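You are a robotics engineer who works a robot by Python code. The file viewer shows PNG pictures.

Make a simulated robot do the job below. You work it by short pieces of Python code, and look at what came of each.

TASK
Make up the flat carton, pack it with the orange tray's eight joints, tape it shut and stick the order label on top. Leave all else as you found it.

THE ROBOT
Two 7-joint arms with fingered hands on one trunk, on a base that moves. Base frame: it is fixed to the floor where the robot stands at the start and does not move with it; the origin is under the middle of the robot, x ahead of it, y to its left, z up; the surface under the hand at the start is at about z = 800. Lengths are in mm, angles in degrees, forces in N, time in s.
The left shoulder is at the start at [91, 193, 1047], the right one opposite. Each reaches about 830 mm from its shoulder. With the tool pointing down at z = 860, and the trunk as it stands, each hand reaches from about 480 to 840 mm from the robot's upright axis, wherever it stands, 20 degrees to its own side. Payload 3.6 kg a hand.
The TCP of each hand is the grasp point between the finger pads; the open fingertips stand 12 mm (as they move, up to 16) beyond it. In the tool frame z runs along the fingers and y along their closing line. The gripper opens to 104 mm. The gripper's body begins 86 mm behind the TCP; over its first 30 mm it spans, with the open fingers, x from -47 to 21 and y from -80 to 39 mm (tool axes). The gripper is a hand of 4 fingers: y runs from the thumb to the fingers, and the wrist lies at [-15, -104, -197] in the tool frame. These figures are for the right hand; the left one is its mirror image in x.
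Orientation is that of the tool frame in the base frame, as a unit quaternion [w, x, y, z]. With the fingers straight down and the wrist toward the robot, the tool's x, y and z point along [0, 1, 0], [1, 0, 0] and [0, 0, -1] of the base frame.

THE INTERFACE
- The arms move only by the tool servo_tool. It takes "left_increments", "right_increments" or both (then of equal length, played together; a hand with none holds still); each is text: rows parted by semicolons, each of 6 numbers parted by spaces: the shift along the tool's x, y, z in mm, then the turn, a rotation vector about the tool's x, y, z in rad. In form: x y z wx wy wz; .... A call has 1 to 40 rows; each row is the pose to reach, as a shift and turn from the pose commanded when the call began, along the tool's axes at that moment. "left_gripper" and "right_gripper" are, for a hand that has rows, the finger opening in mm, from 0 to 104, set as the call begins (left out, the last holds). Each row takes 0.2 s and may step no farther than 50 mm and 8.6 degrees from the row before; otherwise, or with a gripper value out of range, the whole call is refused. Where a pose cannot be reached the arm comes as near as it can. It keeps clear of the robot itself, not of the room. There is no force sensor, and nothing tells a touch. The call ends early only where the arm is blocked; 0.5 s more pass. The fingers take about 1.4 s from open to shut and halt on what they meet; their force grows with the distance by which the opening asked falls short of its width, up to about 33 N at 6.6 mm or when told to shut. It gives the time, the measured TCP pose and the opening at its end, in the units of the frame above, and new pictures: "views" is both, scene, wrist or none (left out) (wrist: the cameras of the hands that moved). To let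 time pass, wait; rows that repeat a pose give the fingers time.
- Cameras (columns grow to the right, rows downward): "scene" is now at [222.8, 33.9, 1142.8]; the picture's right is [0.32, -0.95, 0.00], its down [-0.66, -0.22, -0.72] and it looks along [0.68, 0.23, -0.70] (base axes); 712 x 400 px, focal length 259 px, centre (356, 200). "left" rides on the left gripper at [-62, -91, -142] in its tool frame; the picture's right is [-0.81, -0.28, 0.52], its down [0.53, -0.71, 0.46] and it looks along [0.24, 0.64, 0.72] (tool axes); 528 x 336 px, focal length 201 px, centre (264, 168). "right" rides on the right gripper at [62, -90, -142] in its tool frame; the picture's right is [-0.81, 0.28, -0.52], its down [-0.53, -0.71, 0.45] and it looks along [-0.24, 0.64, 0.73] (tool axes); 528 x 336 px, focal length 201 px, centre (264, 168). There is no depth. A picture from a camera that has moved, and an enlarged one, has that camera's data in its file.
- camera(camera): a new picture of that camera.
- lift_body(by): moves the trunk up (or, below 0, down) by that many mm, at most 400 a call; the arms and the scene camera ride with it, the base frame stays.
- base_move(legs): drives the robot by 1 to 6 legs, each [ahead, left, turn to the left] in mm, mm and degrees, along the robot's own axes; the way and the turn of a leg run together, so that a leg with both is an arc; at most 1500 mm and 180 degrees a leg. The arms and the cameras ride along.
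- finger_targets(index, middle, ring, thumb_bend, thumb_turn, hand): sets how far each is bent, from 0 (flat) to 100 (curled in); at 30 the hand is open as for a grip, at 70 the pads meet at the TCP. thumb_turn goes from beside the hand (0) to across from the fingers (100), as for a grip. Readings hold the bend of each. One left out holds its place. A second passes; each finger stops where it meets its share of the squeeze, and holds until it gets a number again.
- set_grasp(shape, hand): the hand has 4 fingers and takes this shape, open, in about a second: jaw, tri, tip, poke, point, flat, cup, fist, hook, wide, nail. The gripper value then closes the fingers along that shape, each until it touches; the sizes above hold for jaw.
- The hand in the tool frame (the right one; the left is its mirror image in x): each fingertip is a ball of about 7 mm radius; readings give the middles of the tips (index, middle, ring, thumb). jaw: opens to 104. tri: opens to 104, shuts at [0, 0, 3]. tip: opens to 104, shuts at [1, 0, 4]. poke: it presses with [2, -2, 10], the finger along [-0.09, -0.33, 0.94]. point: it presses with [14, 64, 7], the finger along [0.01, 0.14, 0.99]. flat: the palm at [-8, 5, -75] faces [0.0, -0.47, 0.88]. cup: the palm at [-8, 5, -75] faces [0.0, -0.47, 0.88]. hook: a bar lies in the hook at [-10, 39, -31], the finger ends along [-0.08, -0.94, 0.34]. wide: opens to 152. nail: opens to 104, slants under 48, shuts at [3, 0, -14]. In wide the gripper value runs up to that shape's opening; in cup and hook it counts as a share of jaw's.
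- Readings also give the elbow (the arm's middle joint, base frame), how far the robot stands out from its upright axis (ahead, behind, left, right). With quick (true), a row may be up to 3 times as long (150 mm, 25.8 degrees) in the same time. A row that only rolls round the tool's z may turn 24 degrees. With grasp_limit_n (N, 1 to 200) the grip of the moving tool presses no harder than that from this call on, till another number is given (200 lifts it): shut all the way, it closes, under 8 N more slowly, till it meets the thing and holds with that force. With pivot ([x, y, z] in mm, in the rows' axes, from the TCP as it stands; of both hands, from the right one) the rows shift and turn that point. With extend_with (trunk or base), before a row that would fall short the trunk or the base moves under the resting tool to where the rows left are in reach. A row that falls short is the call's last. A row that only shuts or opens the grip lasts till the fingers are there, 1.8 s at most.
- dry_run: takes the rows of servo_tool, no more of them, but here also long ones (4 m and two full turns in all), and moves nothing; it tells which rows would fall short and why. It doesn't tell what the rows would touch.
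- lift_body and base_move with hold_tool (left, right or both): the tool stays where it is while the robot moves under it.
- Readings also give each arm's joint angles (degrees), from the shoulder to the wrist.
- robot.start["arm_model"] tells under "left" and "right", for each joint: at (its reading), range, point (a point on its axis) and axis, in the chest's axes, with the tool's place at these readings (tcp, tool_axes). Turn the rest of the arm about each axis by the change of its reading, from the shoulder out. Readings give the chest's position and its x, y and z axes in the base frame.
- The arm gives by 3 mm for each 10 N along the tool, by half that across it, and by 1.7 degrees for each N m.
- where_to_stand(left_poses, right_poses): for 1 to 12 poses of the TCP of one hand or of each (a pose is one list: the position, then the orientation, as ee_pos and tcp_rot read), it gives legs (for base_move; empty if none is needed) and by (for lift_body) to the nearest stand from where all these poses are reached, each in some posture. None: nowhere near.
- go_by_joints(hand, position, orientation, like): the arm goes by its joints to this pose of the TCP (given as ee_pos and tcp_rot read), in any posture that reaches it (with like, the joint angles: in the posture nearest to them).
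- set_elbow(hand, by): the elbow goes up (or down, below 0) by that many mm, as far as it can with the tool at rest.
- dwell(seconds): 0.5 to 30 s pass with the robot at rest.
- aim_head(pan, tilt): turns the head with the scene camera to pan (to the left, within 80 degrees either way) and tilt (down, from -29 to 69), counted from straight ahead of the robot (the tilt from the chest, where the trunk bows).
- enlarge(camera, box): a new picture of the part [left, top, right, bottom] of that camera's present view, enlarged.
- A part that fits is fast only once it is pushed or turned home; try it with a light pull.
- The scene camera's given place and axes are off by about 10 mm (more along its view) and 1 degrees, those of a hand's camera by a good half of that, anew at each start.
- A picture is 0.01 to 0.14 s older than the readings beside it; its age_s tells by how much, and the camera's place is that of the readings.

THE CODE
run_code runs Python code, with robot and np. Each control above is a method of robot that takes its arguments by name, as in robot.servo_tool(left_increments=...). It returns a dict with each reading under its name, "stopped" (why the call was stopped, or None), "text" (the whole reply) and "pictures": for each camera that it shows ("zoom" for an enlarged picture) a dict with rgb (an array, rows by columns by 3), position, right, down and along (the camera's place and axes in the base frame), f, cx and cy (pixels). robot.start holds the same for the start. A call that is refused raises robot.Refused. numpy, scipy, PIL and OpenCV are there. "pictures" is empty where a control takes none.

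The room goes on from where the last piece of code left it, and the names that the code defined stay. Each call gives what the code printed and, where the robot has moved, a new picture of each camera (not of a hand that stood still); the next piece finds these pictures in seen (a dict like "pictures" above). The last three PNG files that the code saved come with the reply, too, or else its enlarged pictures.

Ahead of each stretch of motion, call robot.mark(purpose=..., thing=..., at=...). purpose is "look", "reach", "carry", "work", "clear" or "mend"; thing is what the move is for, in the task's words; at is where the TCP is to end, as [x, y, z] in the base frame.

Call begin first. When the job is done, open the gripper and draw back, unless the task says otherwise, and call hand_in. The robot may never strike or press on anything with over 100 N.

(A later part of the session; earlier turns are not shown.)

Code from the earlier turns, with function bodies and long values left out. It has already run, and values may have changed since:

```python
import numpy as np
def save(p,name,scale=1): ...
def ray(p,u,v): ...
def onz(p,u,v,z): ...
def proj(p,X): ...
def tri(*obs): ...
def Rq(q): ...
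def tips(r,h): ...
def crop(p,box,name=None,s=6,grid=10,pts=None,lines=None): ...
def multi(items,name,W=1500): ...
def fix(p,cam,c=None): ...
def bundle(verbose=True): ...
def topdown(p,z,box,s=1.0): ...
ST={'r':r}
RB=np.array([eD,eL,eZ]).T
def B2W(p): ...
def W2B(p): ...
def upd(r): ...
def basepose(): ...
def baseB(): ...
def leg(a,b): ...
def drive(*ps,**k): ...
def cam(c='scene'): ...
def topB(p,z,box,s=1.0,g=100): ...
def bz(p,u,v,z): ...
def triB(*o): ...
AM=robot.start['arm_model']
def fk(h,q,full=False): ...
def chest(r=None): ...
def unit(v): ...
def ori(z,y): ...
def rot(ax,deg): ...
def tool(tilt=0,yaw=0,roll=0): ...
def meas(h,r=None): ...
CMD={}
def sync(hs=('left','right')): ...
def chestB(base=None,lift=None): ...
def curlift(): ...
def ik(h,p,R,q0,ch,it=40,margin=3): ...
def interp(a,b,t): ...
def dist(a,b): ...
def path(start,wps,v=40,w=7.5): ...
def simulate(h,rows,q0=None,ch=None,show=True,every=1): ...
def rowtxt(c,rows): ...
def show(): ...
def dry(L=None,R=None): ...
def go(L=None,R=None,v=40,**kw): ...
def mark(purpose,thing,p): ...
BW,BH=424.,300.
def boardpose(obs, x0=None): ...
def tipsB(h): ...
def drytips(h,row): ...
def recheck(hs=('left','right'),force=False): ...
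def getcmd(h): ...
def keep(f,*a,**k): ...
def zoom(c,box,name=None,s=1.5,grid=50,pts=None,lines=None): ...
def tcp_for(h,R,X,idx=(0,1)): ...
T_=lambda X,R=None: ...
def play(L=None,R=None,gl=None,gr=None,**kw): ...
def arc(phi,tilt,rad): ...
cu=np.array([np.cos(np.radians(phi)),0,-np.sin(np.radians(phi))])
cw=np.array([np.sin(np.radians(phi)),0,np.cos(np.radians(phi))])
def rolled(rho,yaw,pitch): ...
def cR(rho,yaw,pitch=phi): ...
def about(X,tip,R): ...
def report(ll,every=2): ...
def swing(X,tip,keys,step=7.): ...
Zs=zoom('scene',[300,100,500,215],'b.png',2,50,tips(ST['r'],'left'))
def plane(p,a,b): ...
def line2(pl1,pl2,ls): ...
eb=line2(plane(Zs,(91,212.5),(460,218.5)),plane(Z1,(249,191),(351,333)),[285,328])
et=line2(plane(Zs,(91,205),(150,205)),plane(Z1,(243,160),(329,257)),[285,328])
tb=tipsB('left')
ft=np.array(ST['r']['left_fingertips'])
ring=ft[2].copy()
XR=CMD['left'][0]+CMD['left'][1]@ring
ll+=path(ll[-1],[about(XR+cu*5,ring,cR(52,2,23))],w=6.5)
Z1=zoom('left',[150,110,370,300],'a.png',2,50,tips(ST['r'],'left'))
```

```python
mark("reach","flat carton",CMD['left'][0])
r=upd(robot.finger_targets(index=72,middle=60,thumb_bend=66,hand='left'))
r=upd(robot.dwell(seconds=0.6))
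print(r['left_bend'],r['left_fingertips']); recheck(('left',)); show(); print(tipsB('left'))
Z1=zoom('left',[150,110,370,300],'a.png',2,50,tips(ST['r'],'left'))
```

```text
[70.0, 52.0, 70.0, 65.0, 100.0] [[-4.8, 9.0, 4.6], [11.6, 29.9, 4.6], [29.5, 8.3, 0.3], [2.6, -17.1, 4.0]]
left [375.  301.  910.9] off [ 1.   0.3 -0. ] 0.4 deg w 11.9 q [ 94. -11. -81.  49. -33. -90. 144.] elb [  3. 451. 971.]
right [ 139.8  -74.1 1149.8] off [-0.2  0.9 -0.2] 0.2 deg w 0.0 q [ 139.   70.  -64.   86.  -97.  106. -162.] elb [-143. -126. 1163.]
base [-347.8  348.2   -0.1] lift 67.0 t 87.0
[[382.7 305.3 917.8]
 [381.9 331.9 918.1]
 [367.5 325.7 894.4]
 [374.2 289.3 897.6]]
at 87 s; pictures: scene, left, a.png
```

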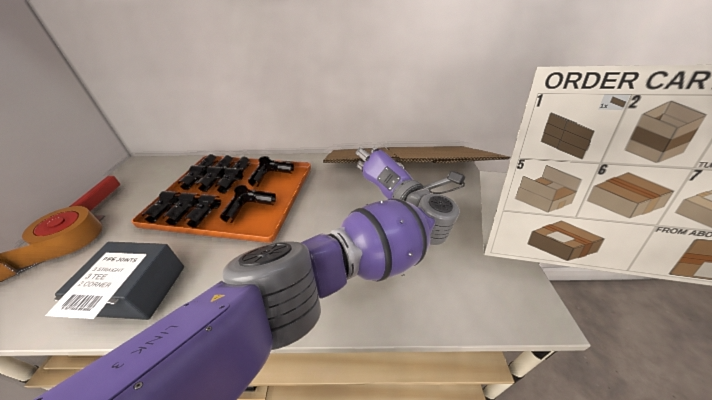

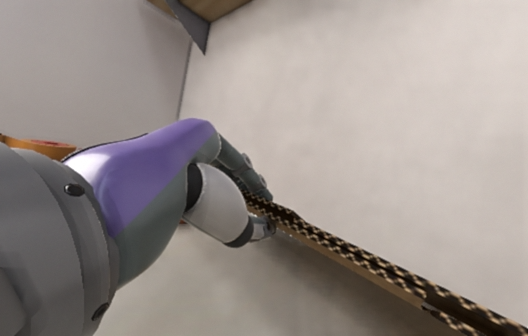

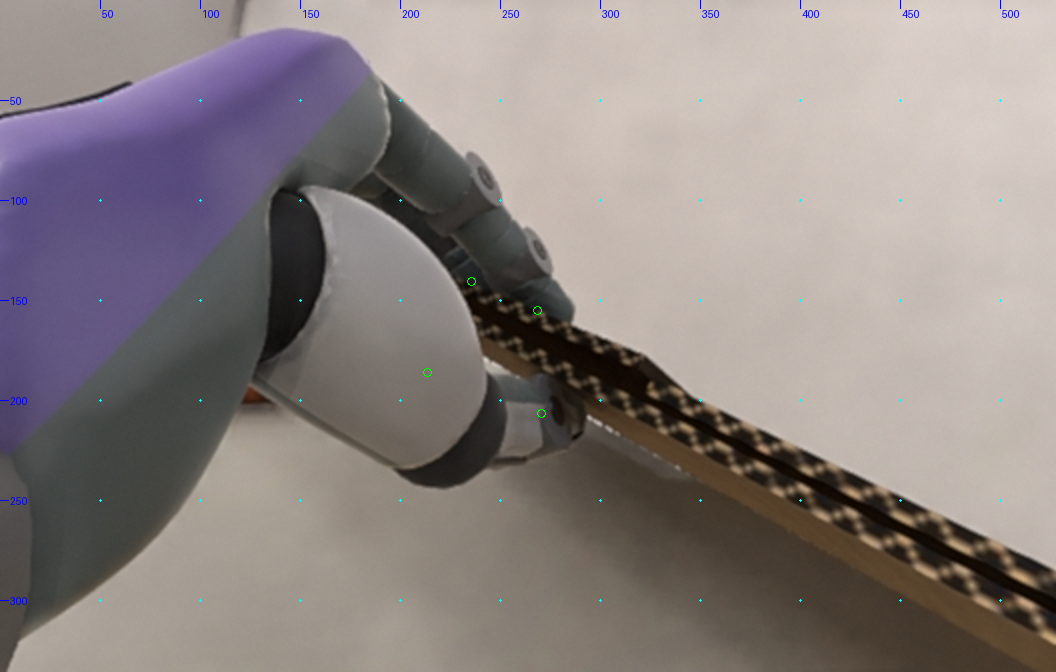

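```python
Rl=CMD['left'][1]
ll=path(CMD['left'],[([360,301,903],Rl,9),([310,301,875],Rl,18),([200,301,855],Rl,25),([100,301,850],Rl,25),([30,301,842],Rl,20)])
o=simulate('left',ll,every=3); dry(L=ll)
```

```text
0 [367. 301. 907.] err 0 0 q [ 93. -10. -81.  51. -33. -92. 143.] elb [  0. 458. 966.] wr [158. 221. 913.]
3 [335. 301. 889.] err 0 0 q [ 89.  -7. -83.  60. -35. -98. 143.] elb [ -6. 473. 947.] wr [126. 221. 895.]
6 [288. 301. 871.] err 0 0 q [  85.   -4.  -86.   70.  -37. -105.  142.] elb [-16. 490. 926.] wr [ 79. 221. 877.]
9 [222. 301. 859.] err 0 0 q [  75.   -2.  -84.   82.  -49. -112.  135.] elb [-49. 503. 886.] wr [ 13. 221. 865.]
12 [160. 301. 853.] err 0 0 q [  62.   -1.  -78.   92.  -66. -111.  126.] elb [-105.  504.  843.] wr [-49. 221. 859.]
15 [100. 301. 850.] err 0 0 q [  51.   -2.  -78.   98.  -79. -111.  121.] elb [-158.  504.  817.] wr [-109.  221.  856.]
18 [ 48. 301. 844.] err 0 0 q [  42.   -2.  -80.  101.  -88. -111.  119.] elb [-206.  503.  804.] wr [-161.  221.  850.]
19 [ 30. 301. 842.] err 0 0 q [  39.   -2.  -80.  102.  -91. -111.  119.] elb [-222.  503.  802.] wr [-179.  221.  848.]
every row is in reach
left fingertips at the last pose, as now bent (base frame): [[446.0, -298.0, 850.0], [456.0, -273.0, 849.0], [440.0, -274.0, 825.0], [434.0, -310.0, 828.0]]
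at 87 s; pictures: scene
```

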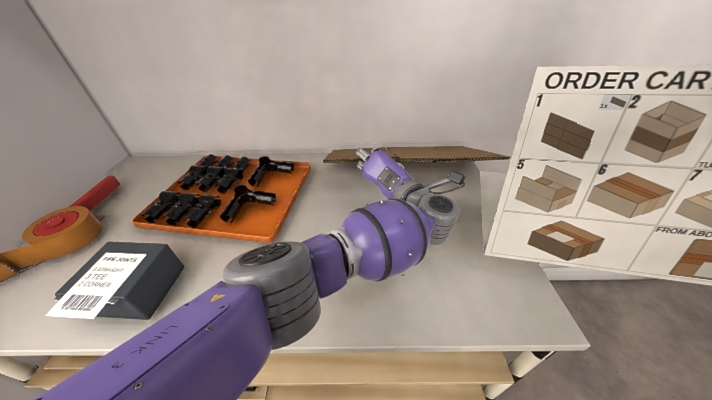

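```python
ll=path(CMD['left'],[([365,301,909],Rl,6),([330,301,902],Rl,14),([140,301,893],Rl,24),([90,301,880],Rl,20)])
rr=path(CMD['right'],[([140,-75,1225],None,11)])
dry(L=ll,R=rr+[rr[-1]]*(len(ll)-len(rr)))
mark("carry","flat carton",[10,301,830])
play(L=ll,R=rr); show(); print(tipsB('left'))
```

```text
every row is in reach
left fingertips at the last pose, as now bent (base frame): [[503.0, -318.0, 888.0], [513.0, -293.0, 887.0], [496.0, -294.0, 863.0], [491.0, -331.0, 866.0]]
right fingertips at the last pose, as now bent (base frame): [[421.0, -686.0, 1222.0], [412.0, -701.0, 1222.0], [404.0, -716.0, 1226.0], [408.0, -687.0, 1224.0]]
left [ 90.8 300.7 882.4] off [ 0.8 -0.3  2.4] 0.9 deg w 11.0 q [  54.   -2.  -81.  104.  -79. -115.  116.] elb [-144.  504.  827.]
right [ 140.4  -74.8 1226.6] off [0.4 0.2 1.6] 0.2 deg w 0.0 q [ 150.   59.  -62.   71. -102.  115. -168.] elb [-113.  -99. 1206.]
base [-347.8  348.1   -0.1] lift 67.0 t 90.8
[[ 97.6 305.3 891. ]
 [ 97.2 332.6 891.1]
 [ 82.3 326.2 864.2]
 [ 90.3 290.3 872.3]]
at 91 s; pictures: scene, right, left
```

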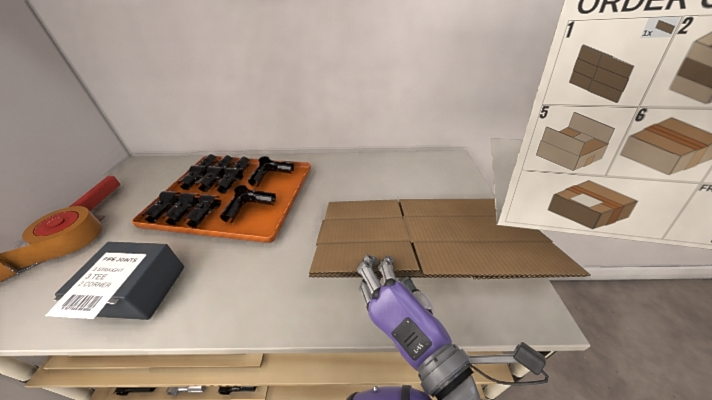

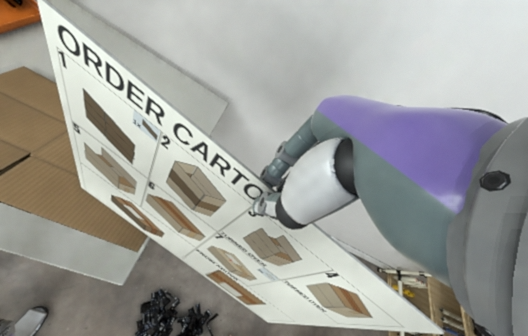

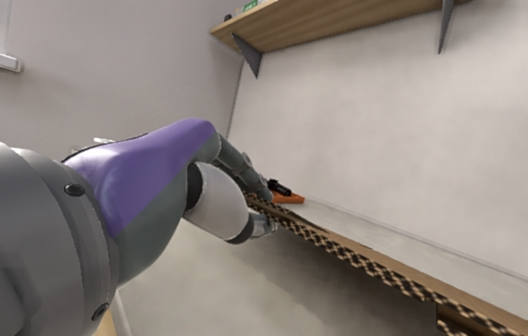

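```python
Sp=fix(seen['scene'],'scene')
print('rear',bz(Sp,329,202,808),bz(Sp,401,200,812),'front L',bz(Sp,309,276,880),'front R',bz(Sp,590,275,880))
ll=path(CMD['left'],[([20,283,850],Rl,20),([-22,273,825],Rl,15),([-22,273,810],Rl,6)])
o=simulate('left',ll,every=2); dry(L=ll+path(ll[-1],[([-55,290,800],Rl)]))
```

```text
rear [341.1 428.9 808. ] [339.5 246.  812. ] front L [ 78.6 435.4 880. ] front R [ 72.9  -8.1 880. ]
0 [ 72. 296. 872.] err 0 0 q [  48.   -3.  -79.  103.  -84. -112.  115.] elb [-174.  496.  813.] wr [-136.  216.  879.]
2 [ 38. 288. 858.] err 0 0 q [  42.   -4.  -81.  101.  -90. -112.  116.] elb [-208.  489.  806.] wr [-171.  207.  864.]
4 [ 10. 280. 844.] err 0 0 q [  37.   -5.  -82.   99.  -94. -112.  119.] elb [-235.  484.  803.] wr [-199.  200.  850.]
6 [-12. 276. 831.] err 0 0 q [  33.   -6.  -83.   97.  -97. -112.  121.] elb [-256.  481.  803.] wr [-221.  195.  838.]
8 [-22. 273. 820.] err 0 0 q [  31.   -6.  -83.   94.  -98. -112.  124.] elb [-267.  479.  803.] wr [-231.  193.  826.]
10 [-22. 273. 810.] err 0 0 q [  31.   -6.  -83.   93.  -98. -112.  126.] elb [-268.  480.  803.] wr [-231.  193.  816.]
every row is in reach
left fingertips at the last pose, as now bent (base frame): [[363.0, -280.0, 809.0], [372.0, -254.0, 808.0], [356.0, -255.0, 782.0], [352.0, -292.0, 789.0]]
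at 91 s; pictures: scene
```

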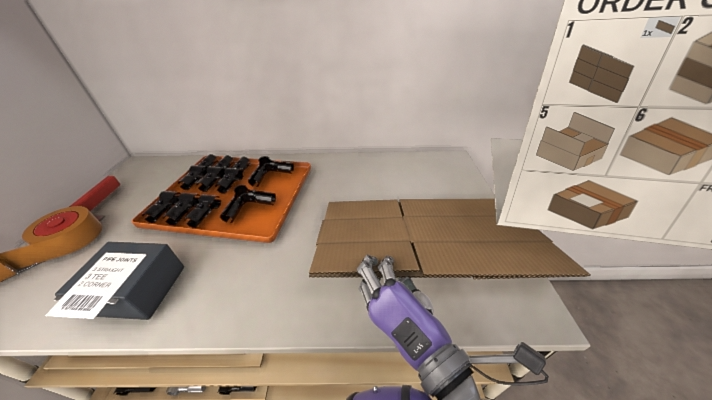

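```python
ll=path(CMD['left'],[([20,288,850],Rl,20),([-20,283,826],Rl,15),([-20,283,812],Rl,6)])
mark("carry","flat carton",[-20,283,812])
play(L=ll)
mark("clear","flat carton",[-60,330,800])
r=upd(robot.finger_targets(index=52,middle=40,thumb_bend=52,hand='left')); recheck(('left',))
go(L=[([-26,283,803],Rl,8),([-62,292,800],Rl,18)]); show()
```

```text
left [-61.1 293.7 800.6] off [0.9 1.7 0.6] 0.1 deg w 47.2 q [  25.   -2.  -84.   95. -102. -113.  128.] elb [-298.  501.  801.]
right [ 138.6  -75.1 1227.2] off [-1.4 -0.1  2.2] 0.2 deg w 0.0 q [ 150.   59.  -62.   71. -102.  115. -168.] elb [-115. -101. 1209.]
base [-347.8  348.2   -0.1] lift 67.0 t 96.2
at 96 s; pictures: scene, left
```

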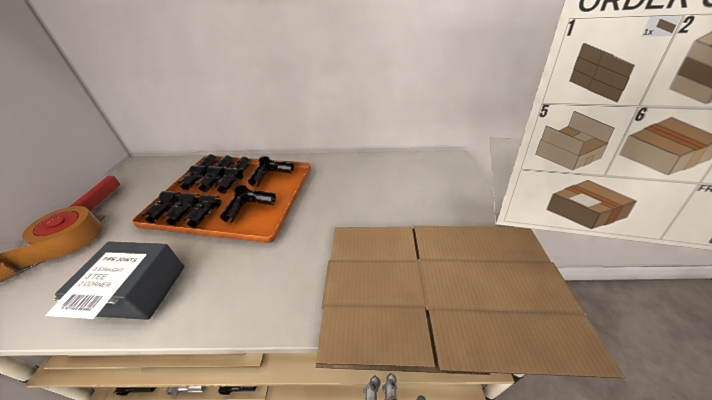

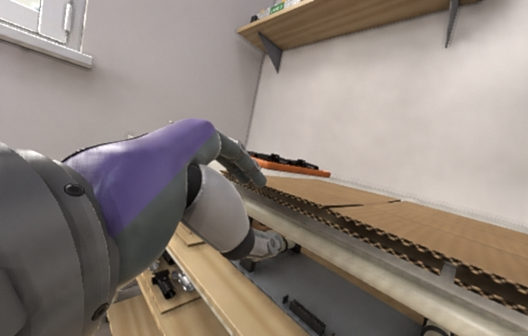

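```python
Sp=fix(seen['scene'],'scene'); Rr=cam('right')
print('FL',bz(Sp,316,366,806),'FR',bz(Sp,624,377,816),'BL',bz(Sp,333,227,810),'BR',bz(Sp,530,227,818))
multi([(Sp,(470,0,712,260),3,20),(Rr,(20,0,480,336),2,20)],'a.png',1700)
```

```text
FL [-26.4 421.2 806. ] FR [-47.2  -8.8 816. ] BL [251.5 413.  810. ] BR [234.3 -22.6 818. ]
at 96 s; pictures: a.png
```

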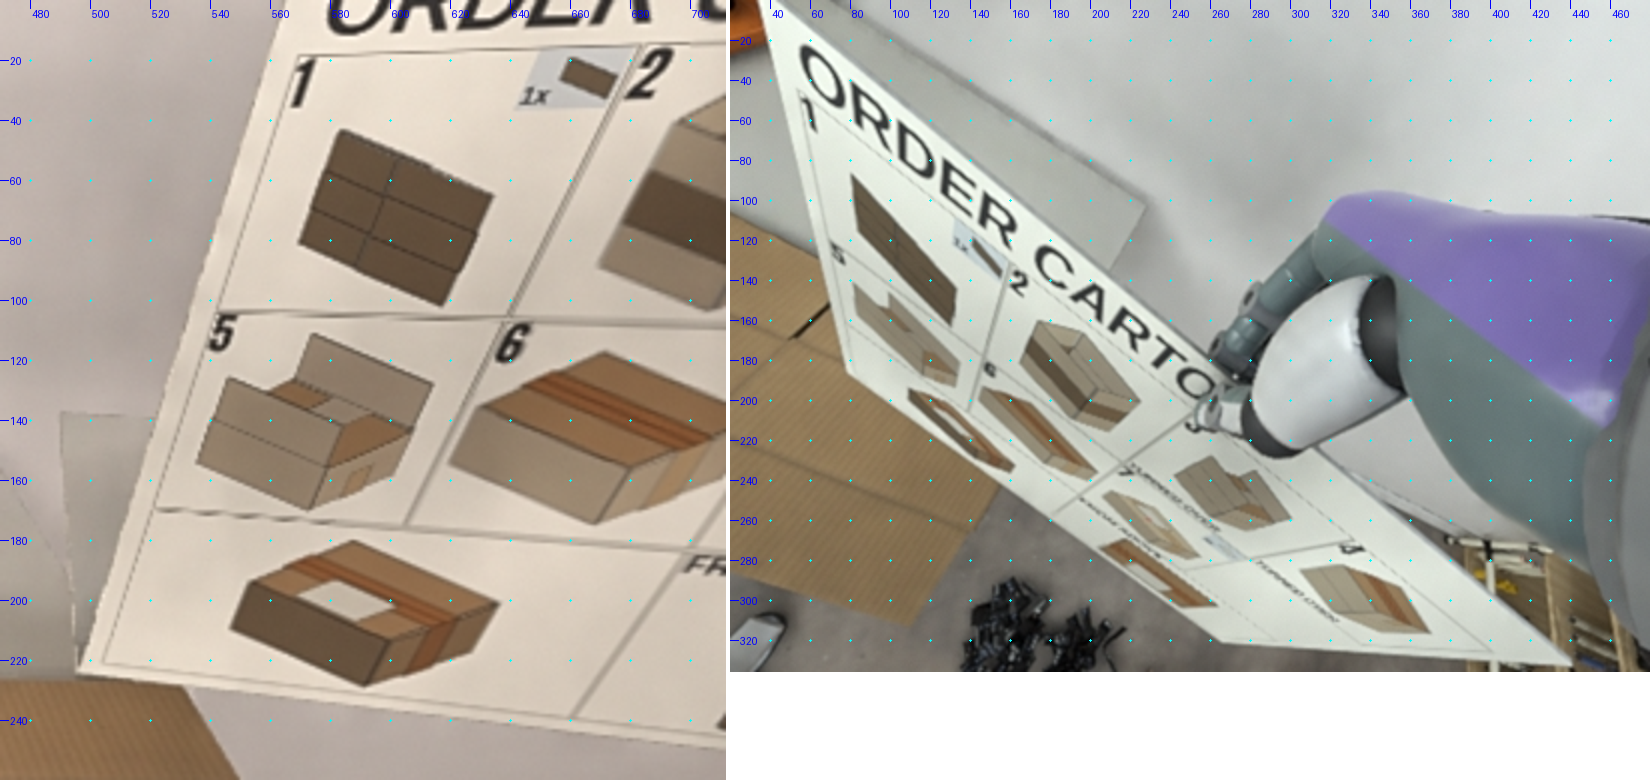

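```python
x=boardpose([(Sp,'BL',495.5,224),(Rr,'BL',78,186),(Rr,'BR',266,321),(Rr,'TR',441,332.5)],[140,-75,1240,-18,15,-2])
print(meas('right')[0], ST['r']['right_fingertips'])
ch=chestB([-295,365,10],67)
Rp=tool(-8,18)
o=simulate('right',[(np.array(p,float),R) for p,R in [([200,50,1150],tool(-8,8)),([300,200,1110],Rp),([415,245,1100],Rp),([415,245,1078],Rp),([490,245,1052],tool(15,5))]],ch=ch)
```

```text
top [ 142.7  -75.2 1239.1] yaw,lean,roll [-13.7  11.8  -2. ] res 0.8
{'TL': [193.0, 131.0, 1232.0], 'TR': [93.0, -281.0, 1246.0], 'BL': [131.0, 135.0, 938.0], 'BR': [30.0, -276.0, 953.0]}
[ 138.6  -75.1 1227.2] [[6.0, 3.8, 3.0], [-10.4, 1.8, 2.8], [-27.3, -0.6, -0.1], [1.0, -7.9, 1.8]]
0 [ 200.   50. 1150.] err 0 0 q [ 137.   77.  -60.  101.  -91.  108. -155.] elb [ -45.  -89. 1156.] wr [ 127.   25. 1360.]
1 [ 300.  200. 1110.] err 0 0 q [ 131.   53.  -67.   90.  -97.   96. -153.] elb [  55.   -7. 1166.] wr [ 232.  162. 1320.]
2 [ 415.  245. 1100.] err 0 0 q [ 134.   31.  -75.   51. -101.   87. -169.] elb [ 107.  100. 1190.] wr [ 347.  207. 1310.]
3 [ 415.  245. 1078.] err 0 0 q [ 132.   33.  -75.   55. -101.   85. -167.] elb [ 107.   90. 1178.] wr [ 347.  207. 1288.]
4 [ 490.  245. 1052.] err 0 0 q [ 125.   38.  -79.   66. -122.   61. -143.] elb [ 103.   67. 1144.] wr [ 340.  217. 1216.]
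at 96 s; pictures: none, as the robot has not moved
```

```python
RlA=tool(40,-60)
ll=path(CMD['left'],[([-75,330,850],None,25),([-40,450,950],tool(55,-25,-25),35),([60,520,980],tool(40,-45),35)])
rr=path(CMD['right'],[([200,60,1170],tool(-8,3),22),([290,200,1125],tool(-8,0),20)])
n=max(len(ll),len(rr)); print(len(ll),len(rr)); dry(L=ll+[ll[-1]]*(n-len(ll)),R=rr+[rr[-1]]*(n-len(rr)))
mark("carry","instruction board (parked at the back for now)",[403,240,1085])
play(L=ll,R=rr,gl=20)
r=keep(drive,[-300,365,10]); show()
```

```text
16 17
left hand would fall short: row 3, 4, 5, 6, 7, 8, 9, 10, 11, 12, 13, 14, 15, 16, 17 (row 3: the arm would meet the robot's body; short by 19.0 mm and 0.0 degrees; the last pose is in reach with the trunk moved by 50.0 mm; with extend_with the robot looks for a place from which the rows are in reach)
left fingertips at the last pose, as now bent (base frame): [[547.0, -130.0, 998.0], [568.0, -134.0, 1006.0], [573.0, -96.0, 985.0], [534.0, -83.0, 958.0]]
right fingertips at the last pose, as now bent (base frame): [[654.0, -479.0, 1122.0], [647.0, -493.0, 1122.0], [640.0, -509.0, 1125.0], [641.0, -479.0, 1124.0]]
NOTE ["left hand out of reach, approached as far as the arm can: row 3 (row 3: the arm would meet the robot's body; short by 20.0 mm and 0.0 degrees)"]
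  cmd of left changed by [-131.1 -202.2 -144.9] 91.0 deg
  cmd of right changed by [-127.4 -224.5   79.5] 1.4 deg
legs [[49.1, 12.8, 10.14]] -> base [-300.4  363.     9.9]
left [-23.4 382.3 833.2] off [-0.1 -1.1 -0.8] 0.1 deg w 20.8 q [  23.    2.  -85.  106. -106. -112.  120.] elb [-294.  545.  802.]
right [ 265.9   89.  1205.4] off [-0.5  1.3 -0.2] 0.2 deg w 0.0 q [ 146.   57.  -64.   78.  -98.  111. -161.] elb [  21.  -25. 1198.]
base [-300.4  363.     9.9] lift 68.0 t 98.7
at 99 s; pictures: scene, right, left
```

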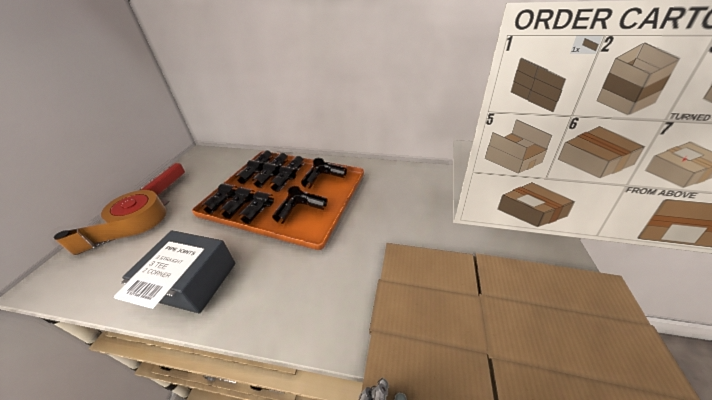

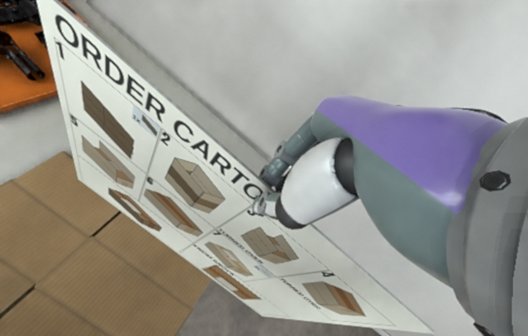

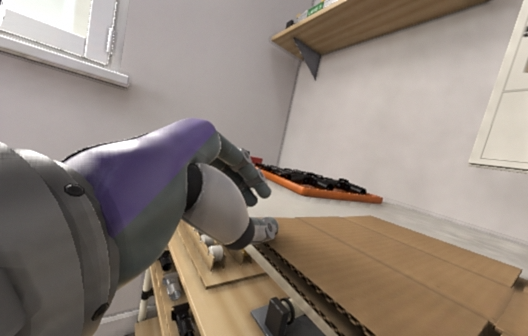

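```python
_play1=play
def pad(L,R):
    n=max(len(L or []),len(R or []))
    return (list(L)+[L[-1]]*(n-len(L)) if L else None),(list(R)+[R[-1]]*(n-len(R)) if R else None)
def dry(L=None,R=None,quiet=False):
    L,R=pad(L,R); n=len(L or R); k={}
    idx=list(range(n)) if n<=40 else sorted(set(np.linspace(0,n-1,40).round().astype(int)))
    if L: k['left_increments']=rowtxt(CMD['left'],[L[i] for i in idx])
    if R: k['right_increments']=rowtxt(CMD['right'],[R[i] for i in idx])
    t=robot.dry_run(**k)['text']; ok='fall short' not in t
    if not ok or not quiet: print('\n'.join(x for x in t.split('\n') if 'fingertips' not in x))
    return ok
def play(L=None,R=None,check=True,**kw):
    if check and not dry(L,R,True): raise Exception('dry run failed; nothing moved')
    if not _play1(L,R,**kw): raise Exception('stopped')
    return True
ll=path(CMD['left'],[([5,385,865],None,20),([110,440,930],tool(58,-8,-30),30),([150,540,980],tool(40,-35),35)])
rr=path(CMD['right'],[([330,200,1140],tool(-8,10),20),([400,238,1108],tool(-8,10),15)])
play(L=ll,R=rr); show()
Sp=fix(seen['scene'],'scene') 
Sp=cam('scene');Rr=cam('right')
multi([(Sp,(330,60,640,300),3,20),(Rr,(20,0,480,336),1.5,20)],'a.png',1700)
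```

```text
left hand would fall short: row 11, 12, 13, 14, 15, 16, 17 (row 11: joint 4 at its end (1 is at the shoulder); short by 18.0 mm and 7.0 degrees; another posture of the arm reaches the last pose; with extend_with the robot looks for a place from which the rows are in reach)
Traceback (most recent call last):
  File "code61", line 20, in <module>
    play(L=ll,R=rr); show()
    ~~~~^^^^^^^^^^^
  File "code61", line 15, in play
    if check and not dry(L,R,True): raise Exception('dry run failed; nothing moved')
                                    ^^^^^^^^^^^^^^^^^^^^^^^^^^^^^^^^^^^^^^^^^^^^^^^^
Exception: dry run failed; nothing moved
at 99 s; pictures: scene
```

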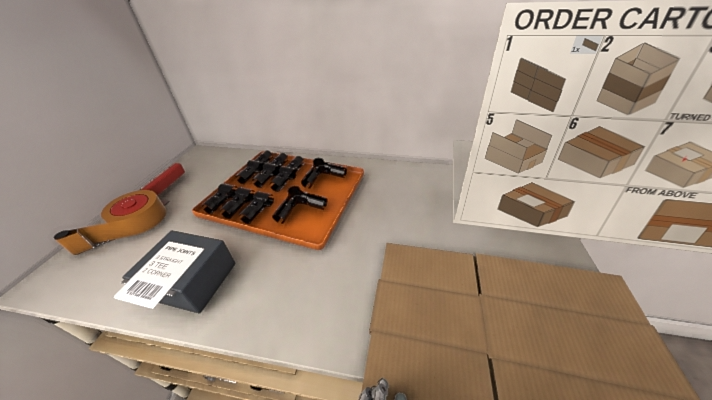

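```python
ll=path(CMD['left'],[([10,385,862],None,20),([130,420,905],tool(58,-5,-35),30),([190,470,905],tool(42,-30),35)])
o=simulate('left',ll,every=4)
play(L=ll,R=rr); show()
Sp=cam('scene');Rr=cam('right')
multi([(Sp,(330,60,640,300),3,20),(Rr,(20,0,480,336),1.5,20)],'a.png',1700)
```

```text
0 [-12. 384. 843.] err 0 0 q [  25.    1.  -84.  108. -106. -111.  119.] elb [-288.  542.  801.] wr [-204.  269.  850.]
4 [ 50. 397. 876.] err 0 0 q [ 32.  10. -81. 121. -94. -96. 110.] elb [-251.  595.  799.] wr [-164.  330.  878.]
8 [130. 420. 905.] err 0 0 q [ 49.  32. -72. 135. -61. -70. 108.] elb [-189.  726.  848.] wr [-90. 461. 909.]
12 [164. 449. 905.] err 0 0 q [ 67.  49. -72. 137. -34. -51.  94.] elb [-155.  805.  931.] wr [-35. 542. 945.]
15 [190. 470. 905.] err 0 0 q [ 87.  56. -79. 132. -10. -36.  76.] elb [-132.  836. 1001.] wr [ 16. 588. 982.]
left [190.8 471.4 902.8] off [ 0.8  1.4 -2.2] 0.3 deg w 20.8 q [ 81.  55. -72. 131.  -6. -34.  70.] elb [-138.  835.  984.]
right [ 399.6  240.7 1107.1] off [-0.4  2.7 -0.9] 0.2 deg w 0.0 q [ 136.   34.  -73.   57. -105.   91. -158.] elb [  97.   89. 1189.]
base [-300.1  363.    10. ] lift 68.0 t 102.3
at 102 s; pictures: scene, right, left, a.png
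```

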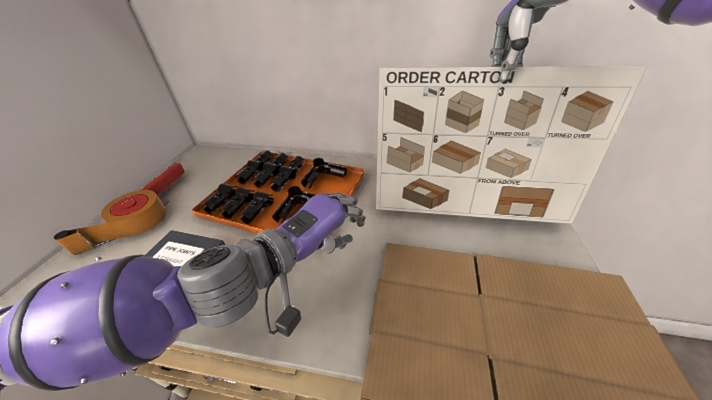

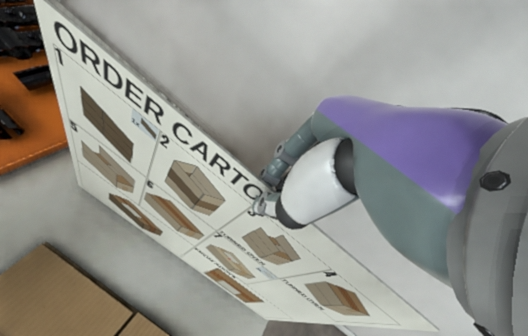

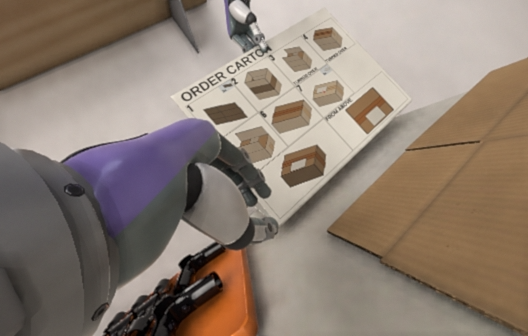

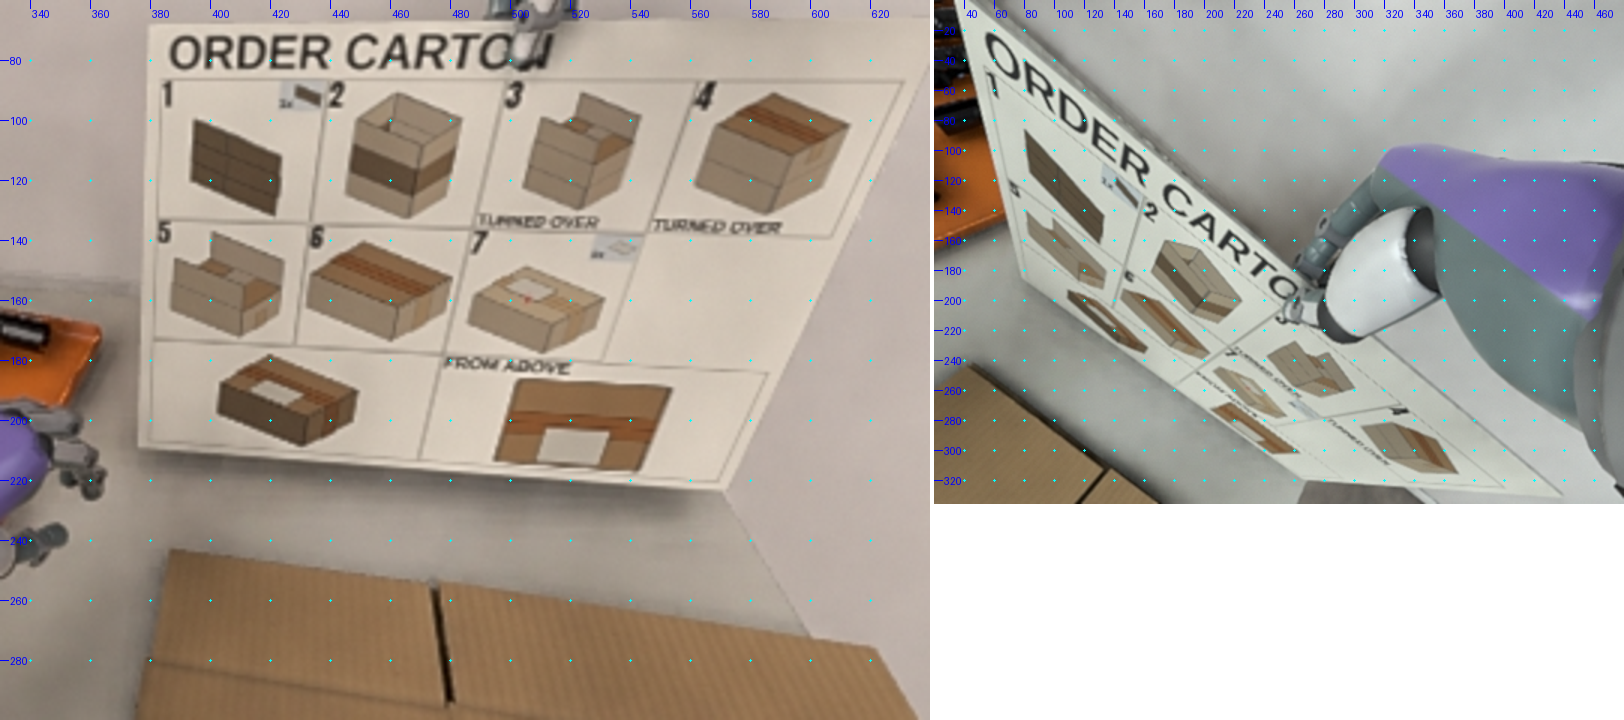

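```python
x=boardpose([(Sp,'TL',379.5,68),(Sp,'BL',376,209.5),(Sp,'BR',571,223.5),(Rr,'BL',78,186),(Rr,'BR',266,320),(Rr,'TR',440,331)],[400,240,1120,0,12,-2])
lean=x[4]; top=x[:3]; off=meas('right')[0]-top
bot=top-BH*np.array([np.sin(np.radians(lean)),0,np.cos(np.radians(lean))]); print(bot,off)
```

```text
top [ 402.6  239.8 1120.3] yaw,lean,roll [ 0.8 11.4 -1.5] res 1.6
{'TL': [400.0, 452.0, 1115.0], 'TR': [406.0, 28.0, 1126.0], 'BL': [340.0, 443.0, 821.0], 'BR': [346.0, 19.0, 832.0]}
[343.3 239.8 826.2] [ -3.    0.8 -13.2]
at 102 s; pictures: none, as the robot has not moved
```

```python
p=CMD['right'][0]
go(R=[(p+[0,0,-21],None,7)])
def leanpose(a,t): return (np.array([343+289*np.sin(np.radians(a))-5,239,803+289*np.cos(np.radians(a))]),tool(t,4))
rr=[CMD['right']]*2+path(CMD['right'],[leanpose(14,-6)+(9,),leanpose(22,3)+(14,),leanpose(29,10)+(12,),leanpose(32,11)+(6,)])
play(R=rr,gr=14); show()
Sp=cam('scene'); Lp=cam('left'); crop(Sp,(330,60,640,300),'a.png',3,20)
```

```text
left [190.8 471.3 905.3] off [0.8 1.3 0.3] 0.3 deg w 20.8 q [ 81.  55. -72. 131.  -6. -34.  70.] elb [-139.  834.  985.]
right [ 490.   240.1 1047.7] off [-1.1  1.1 -0.4] 0.2 deg w 13.4 q [ 127.   34.  -75.   59. -120.   65. -148.] elb [ 107.   83. 1143.]
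base [-300.2  363.1    9.9] lift 68.0 t 106.9
at 107 s; pictures: scene, right, a.png
```

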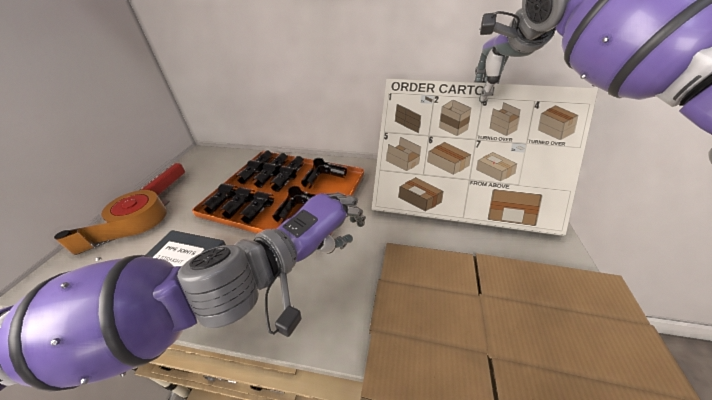

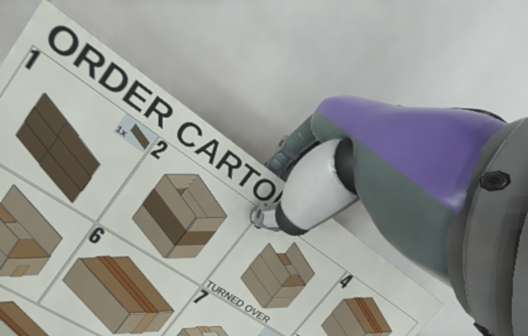

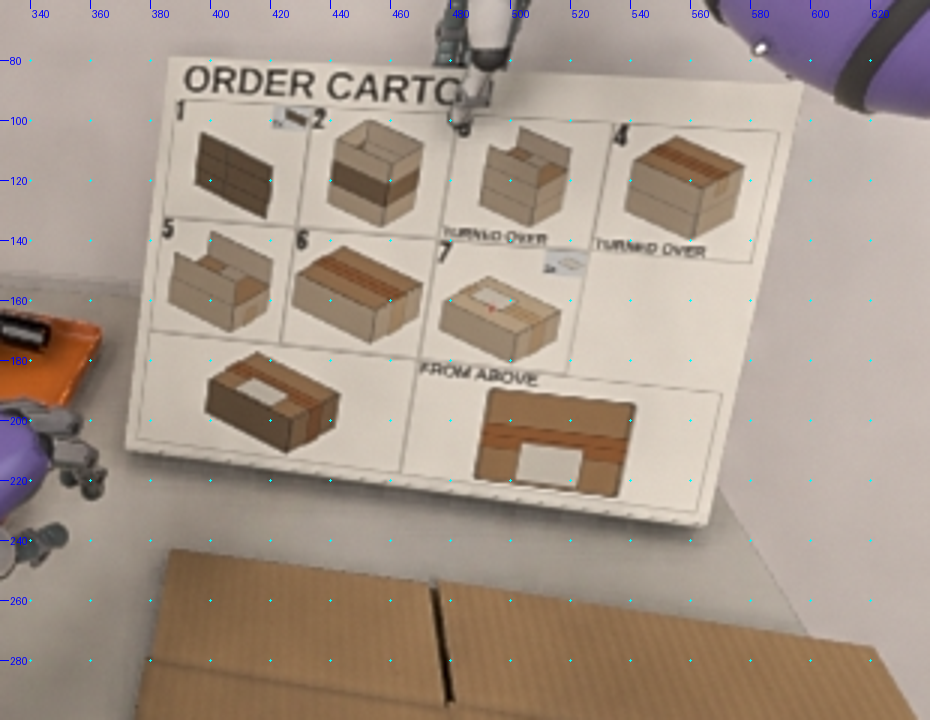

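```python
x=boardpose([(Sp,'TL',386,78.5),(Sp,'BL',371.5,211),(Sp,'BR',565.5,235.5),(Sp,'TR',598,88)],[500,240,1060,0,30,0])
mark("clear","instruction board",[470,230,1110])
play(R=[CMD['right']]*3,gr=56)
Sp=cam('scene'); crop(Sp,(330,60,640,300),'a.png',3,20)
```

```text
top [ 495.7  235.8 1068. ] yaw,lean,roll [-0.7 32.7  0.8] res 1.1
{'TL': [498.0, 448.0, 1071.0], 'TR': [493.0, 24.0, 1065.0], 'BL': [336.0, 453.0, 818.0], 'BR': [331.0, 29.0, 813.0]}
at 109 s; pictures: scene, right, a.png
```

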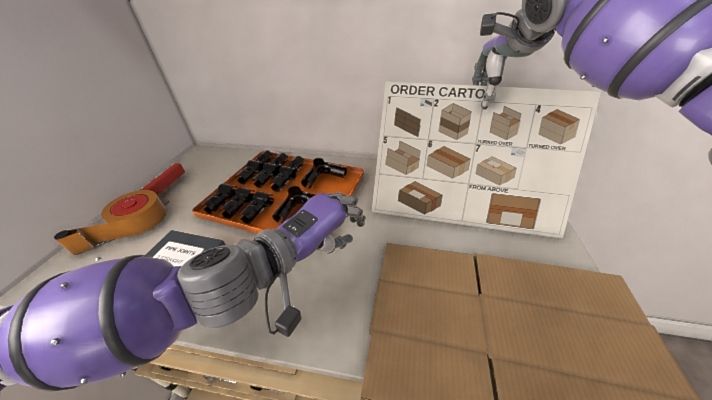

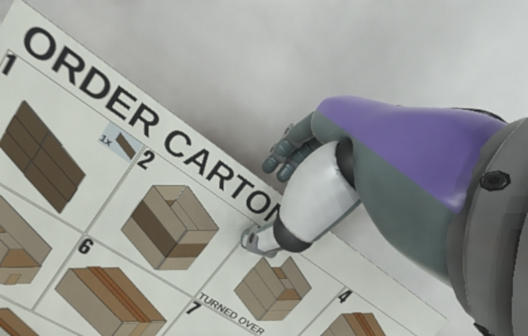

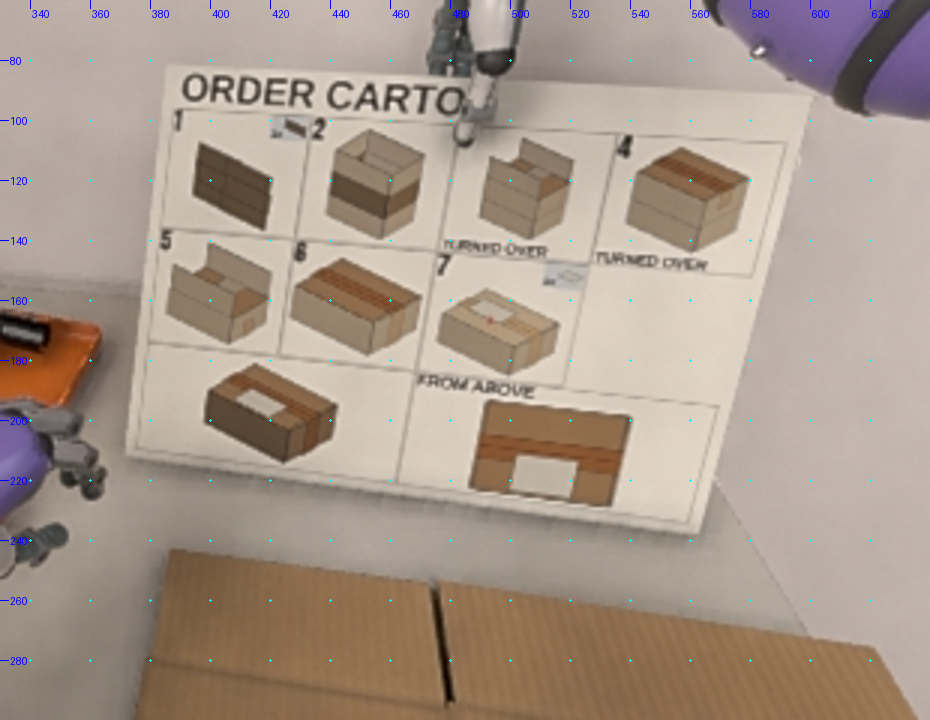

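```python
BOARD_PARK=boardpose([(Sp,'TL',385,81.5),(Sp,'BL',371.5,212.5),(Sp,'BR',563,238),(Sp,'TR',601,92)],[500,240,1060,0,30,0])
go(R=[([490,238,1090],None,15),([430,190,1115],tool(15,10),30),([300,20,1080],tool(30,20,15),40)])
mark("reach","flat carton's folded edges",[100,-50,816])
r=keep(drive,[-385,350,-8]); show()
Sp=cam('scene'); Lp=cam('left'); Rp=cam('right')
multi([(Sp,(260,190,620,380),4,20)],'a.png',1700); multi([(Lp,(280,40,528,336),3,20),(Rp,(0,60,330,336),2.5,20)],'b.png',1700)
```

```text
top [ 486.9  235.7 1064.2] yaw,lean,roll [-1.7 29.9  0.4] res 0.4
{'TL': [493.0, 448.0, 1066.0], 'TR': [480.0, 24.0, 1063.0], 'BL': [344.0, 454.0, 805.0], 'BR': [331.0, 30.0, 803.0]}
right hand would fall short: row 12 (row 12: joint 7 at its end (1 is at the shoulder); short by 34.0 mm and 3.0 degrees; another posture of the arm reaches the last pose; with extend_with the robot looks for a place from which the rows are in reach)
Traceback (most recent call last):
  File "code66", line 3, in <module>
    go(R=[([490,238,1090],None,15),([430,190,1115],tool(15,10),30),([300,20,1080],tool(30,20,15),40)])
    ~~^^^^^^^^^^^^^^^^^^^^^^^^^^^^^^^^^^^^^^^^^^^^^^^^^^^^^^^^^^^^^^^^^^^^^^^^^^^^^^^^^^^^^^^^^^^^^^^^
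  File "code19", line 88, in go
    return play(path(CMD['left'],L,v) if L else None,path(CMD['right'],R,v) if R else None,**kw)
  File "code61", line 15, in play
    if check and not dry(L,R,True): raise Exception('dry run failed; nothing moved')
                                    ^^^^^^^^^^^^^^^^^^^^^^^^^^^^^^^^^^^^^^^^^^^^^^^^
Exception: dry run failed; nothing moved
at 109 s; pictures: scene
```

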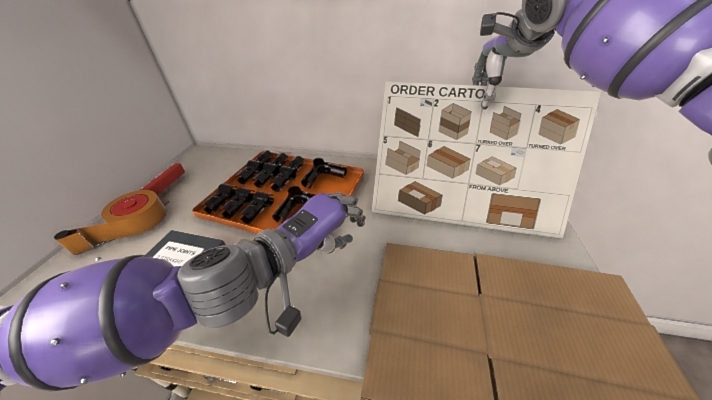

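```python
rng=np.random.default_rng(0)
def ikc(h,p,R,q0,ch,it=25,k=0.25):
    "IK with a pull away from the joint limits"
    lim=np.array(AM[h]['range']); mid=lim.mean(1); half=(lim[:,1]-lim[:,0])/2
    q,e,ea,pts=ik(h,p,R,q0,ch)
    for i in range(it):
        P,Rt,pp,axs=fk(h,q,True); J=np.vstack([np.cross(axs,P-pp).T/200,axs.T])
        n=np.linalg.svd(J)[2][-1]
        x=(q-mid)/half; g=-(x**5/half*100)@n
        if abs(g)<0.01: break
        q2,e2,ea2,pts2=ik(h,p,R,q+n*np.clip(g*10,-4,4),ch,it=6)
        if e2+ea2>e+ea+0.7 or np.sum(((q2-mid)/half)**6)>np.sum(x**6): break
        q,e,ea,pts=q2,e2,ea2,pts2
    return q,e,ea,pts
def margin(h,q):
    lim=np.array(AM[h]['range']); m=np.minimum(q-lim[:,0],lim[:,1]-q); return m.min(),int(m.argmin())+1
def families(h,pose,ch,n=14):
    lim=np.array(AM[h]['range']); out=[]
    for i in range(n):
        q0=np.array([rng.uniform(30,130),rng.uniform(10,80),rng.uniform(-90,0),rng.uniform(50,120),rng.uniform(-150,150),rng.choice([-70,70]),rng.uniform(-150,150)])
        q,e,ea,pts=ik(h,pose[0],pose[1],q0,ch,it=60)
        if e>2 or ea>1.5: continue
        q,e,ea,pts=ikc(h,pose[0],pose[1],q,ch)
        if not any(np.abs(q[4:]-o[0][4:]).max()<60 for o in out): out.append((q,pts))
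    return out
def follow(h,rows,q,ch,verbose=0):
    out=[]
    for i,(p,R) in enumerate(rows):
        q,e,ea,pts=ikc(h,p,R,q,ch,it=2); out.append((q,e,ea,pts))
        if verbose and (i%verbose==0 or i==len(rows)-1): print('  ',i,p.round(0),'err %.0f %.0f'%(e,ea),'q',q.round(0),'elb',pts[3].round(0),'wr',pts[5].round(0))
    return out
def study(h,rows,ch,verbose=0):
    fs=families(h,rows[0],ch)
    if not fs: print(h,'no posture')
    for q,pts in fs:
        o=follow(h,rows,q,ch,verbose)
        print(h,'start',q.round(0),'end',o[-1][0].round(0),'maxerr %.0f %.0f'%(max(x[1] for x in o),max(x[2] for x in o)),'margin',min(margin(h,x[0]) for x in o))
LL,WW=260.,181.
def diag(th):
    t=np.radians(th); return np.hypot(LL+WW*np.cos(t),WW*np.sin(t)),np.degrees(np.arctan2(WW*np.sin(t),LL+WW*np.cos(t)))
def handshake(h,psi):
    s=1 if h=='right' else -1; a=np.radians(psi)
    return ori([np.cos(a),s*np.sin(a),0],[np.sin(a),-s*np.cos(a),0])
def cpose(th,A,psi=55,tip=np.array([-2.5,22,4.5]),extra=0,ma=2.0):
    Dg,al=diag(th); al+=ma
    Rr_=rot([1,0,0],-al); R=Rr_@handshake('right',psi)
    X=A+Rr_@np.array([0,-(Dg+6+extra),0])
    return X-R@tip,R
A0=np.array([110,424,806.])
rows=[cpose(t,A0) for t in range(4,112,10)]
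for lift in (68,0):
    ch=chestB([-385,350,-8],lift); print(lift); study('right',rows,ch,5)
```

```text
68
   0 [ 89. -13. 836.] err 0 0 q [ 74.  76. -92.  94.  72.  44.  85.] elb [-304. -154. 1039.] wr [-109. -115.  828.]
   5 [ 89.  67. 966.] err 0 0 q [ 83.  88. -79. 129. 130.  22.  14.] elb [-345. -164. 1098.] wr [-109.  -33.  993.]
   10 [ 89. 218. 989.] err 17 2 q [ 149.   50. -144.  141.  161.   61.   -7.] elb [-171. -106. 1199.] wr [ -92.  120. 1036.]
right start [ 75.  76. -93.  94.  73.  44.  85.] end [ 149.   50. -144.  141.  161.   61.   -7.] maxerr 17 2 margin (np.float64(3.0), 3)
   0 [ 89. -13. 836.] err 0 0 q [  43.   73.  -53.   94. -120.  -35.  -89.] elb [-333. -146. 1009.] wr [-109. -115.  828.]
   5 [ 89.  67. 966.] err 0 0 q [  46.   88.  -41.  129.  -48.  -21. -169.] elb [-348. -164. 1092.] wr [-109.  -33.  993.]
   10 [ 89. 218. 989.] err 36 13 q [ 150.   38. -144.  141.  -16.  -73. -169.] elb [-127.  -62. 1221.] wr [ -91.  156. 1034.]
right start [  42.   73.  -53.   94. -121.  -35.  -89.] end [ 150.   38. -144.  141.  -16.  -73. -169.] maxerr 36 13 margin (np.float64(3.0), 3)
   0 [ 89. -13. 836.] err 0 0 q [ 29.  10.  34.  94.  92. -59.   8.] elb [-326.   76.  811.] wr [-109. -115.  828.]
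   5 [ 89.  67. 966.] err 0 0 q [ 28.  18.  23. 129.  62. -57.  39.] elb [-332.   38.  822.] wr [-109.  -32.  993.]
   10 [ 89. 218. 989.] err 17 2 q [ 38.  10.  -7. 141.  22. -68.  50.] elb [-273.   87.  815.] wr [ -92.  122. 1037.]
right start [ 29.  10.  34.  94.  92. -60.   8.] end [ 38.  10.  -7. 141.  22. -68.  50.] maxerr 17 2 margin (np.float64(3.0), 4)
   0 [ 89. -13. 836.] err 0 0 q [  69.  -14.   86.   94. -133.  107.  171.] elb [-134.  169.  876.] wr [-109. -115.  828.]
   5 [ 89.  67. 966.] err 59 6 q [  79.  -20.   74.  120. -144.  112.  169.] elb [-92. 196. 923.] wr [-100.  -85.  995.]
   10 [ 89. 218. 989.] err 34 19 q [  26.  -20.   14.  137. -132.   63.  169.] elb [-312.  246.  819.] wr [-109.  102.  968.]
right start [  69.  -14.   86.   94. -133.  107.  171.] end [  26.  -20.   14.  137. -132.   63.  169.] maxerr 59 20 margin (np.float64(1.1479025839393273), 7)
0
   0 [ 89. -13. 836.] err 0 0 q [ 33.  12.  36. 108.  87. -60.  23.] elb [-321.   64.  745.] wr [-109. -115.  828.]
   5 [ 89.  67. 966.] err 0 0 q [ 40.  25.  25. 136.  60. -64.  54.] elb [-294.   -2.  772.] wr [-109.  -32.  993.]
   10 [ 89. 218. 989.] err 33 6 q [ 63.  23. -11. 141.  31. -81.  67.] elb [-178.    8.  805.] wr [ -66.  109. 1052.]
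right start [ 33.  11.  36. 108.  87. -61.  23.] end [ 63.  23. -11. 141.  31. -81.  67.] maxerr 33 6 margin (np.float64(3.0), 4)
   0 [ 89. -13. 836.] err 0 0 q [  16.   78.  -14.  108. -121.  -26.  -87.] elb [-360. -154.  968.] wr [-109. -115.  828.]
   5 [ 89.  67. 966.] err 0 0 q [  24.   57.   18.  136. -126.   33. -100.] elb [-363. -116.  882.] wr [-110.  -32.  993.]
   10 [ 89. 218. 989.] err 35 5 q [  72.   45.  -26.  141. -149.   68.  -91.] elb [-193.  -85.  878.] wr [ -66.  108. 1052.]
right start [  16.   77.  -13.  108. -121.  -25.  -87.] end [  72.   45.  -26.  141. -149.   68.  -91.] maxerr 35 5 margin (np.float64(3.0), 4)
   0 [ 89. -13. 836.] err 0 0 q [ 50.  85. -54. 108.  72.  35.  85.] elb [-334. -164. 1004.] wr [-109. -115.  828.]
   5 [ 89.  67. 966.] err 0 0 q [ 48. 101. -31. 136. 141.  22.  15.] elb [-348. -162. 1094.] wr [-109.  -33.  993.]
   10 [ 89. 218. 989.] err 35 6 q [  6. 142.  17. 141. 161.  48.  16.] elb [-199.  -60. 1250.] wr [ -68.   99. 1046.]
right start [ 50.  85. -54. 108.  72.  35.  85.] end [  6. 142.  17. 141. 161.  48.  16.] maxerr 35 6 margin (np.float64(3.0), 4)
   0 [ 89. -13. 836.] err 0 0 q [  26.   23.   27.  108.  -83.   46. -157.] elb [-360.   16.  765.] wr [-109. -115.  828.]
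   5 [ 89.  67. 966.] err 0 0 q [  32.   40.   20.  136. -120.   49. -115.] elb [-335.  -63.  815.] wr [-109.  -32.  993.]
   10 [ 89. 218. 989.] err 35 5 q [  68.   38.  -20.  141. -148.   73.  -99.] elb [-188.  -56.  847.] wr [ -66.  108. 1052.]
right start [  26.   23.   27.  108.  -83.   46. -157.] end [  68.   38.  -20.  141. -148.   73.  -99.] maxerr 35 5 margin (np.float64(3.0), 4)
   0 [ 89. -13. 836.] err 0 0 q [ 12.  62.   3. 108.  12.  16. 131.] elb [-389. -123.  903.] wr [-109. -115.  828.]
   5 [ 89.  67. 966.] err 0 0 q [  0.  78.  28. 136.  19. -17. 127.] elb [-370. -158.  991.] wr [-109.  -33.  994.]
   10 [ 89. 218. 989.] err 37 4 q [-12. 123.  44. 141.   6. -46. 158.] elb [-206. -124. 1157.] wr [ -66.  108. 1055.]
right start [ 12.  62.   3. 108.  10.  16. 133.] end [-12. 123.  44. 141.   6. -46. 158.] maxerr 37 4 margin (np.float64(3.0), 4)
at 109 s; pictures: none, as the robot has not moved
```

```python
go(R=[([490,238,1090],None,15),([440,200,1110],tool(22,4,12),25),([380,140,1090],tool(35,8,28),30)])
mark("reach","flat carton's folded edges",[90,-50,836])
r=keep(drive,[-440,350,-8])
r=keep(robot.lift_body,by=80)
r=upd(robot.finger_targets(index=60,middle=60,ring=60,thumb_bend=20,thumb_turn=0,hand='right'))
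r=upd(robot.finger_targets(index=56,middle=54,ring=52,thumb_bend=20,thumb_turn=0,hand='left'))
r=upd(robot.aim_head(pan=-8,tilt=44))
recheck(); show(); print(r['left_fingertips'],r['right_fingertips'])
Sp=cam('scene'); Lp=cam('left'); Rp=cam('right')
```

```text
legs [[-140.5, -10.7, -17.95]] -> base [-437.8  353.9   -8. ]
  cmd of left changed by [ 0.1  0.  -2. ] 0.1 deg
  cmd of left changed by [ 0.4 -0.2  1.7] 0.1 deg
left [ 59.8 301.5 984.2] off [-0.4  0.7 -0.5] 0.1 deg w 119.0 q [ 54.  45. -46. 128.  16. -34.  37.] elb [-192.  721.  998.]
right [ 137.7  -70.7 1172.4] off [ 0.3 -0.9  1.3] 0.3 deg w 130.7 q [  84.   72.  -39.  103. -124.   42. -123.] elb [-334. -153. 1151.]
base [-438.2  354.    -8. ] lift 150.0 t 119.1
[[-6.0, 26.4, 4.4], [10.9, 27.8, 4.4], [28.0, 30.4, 0.1], [-98.6, -50.6, -55.7]] [[6.5, 20.5, 4.8], [-11.2, 19.9, 3.8], [-28.3, 20.6, 0.4], [107.9, -36.3, -84.1]]
at 119 s; pictures: scene, right, left
```

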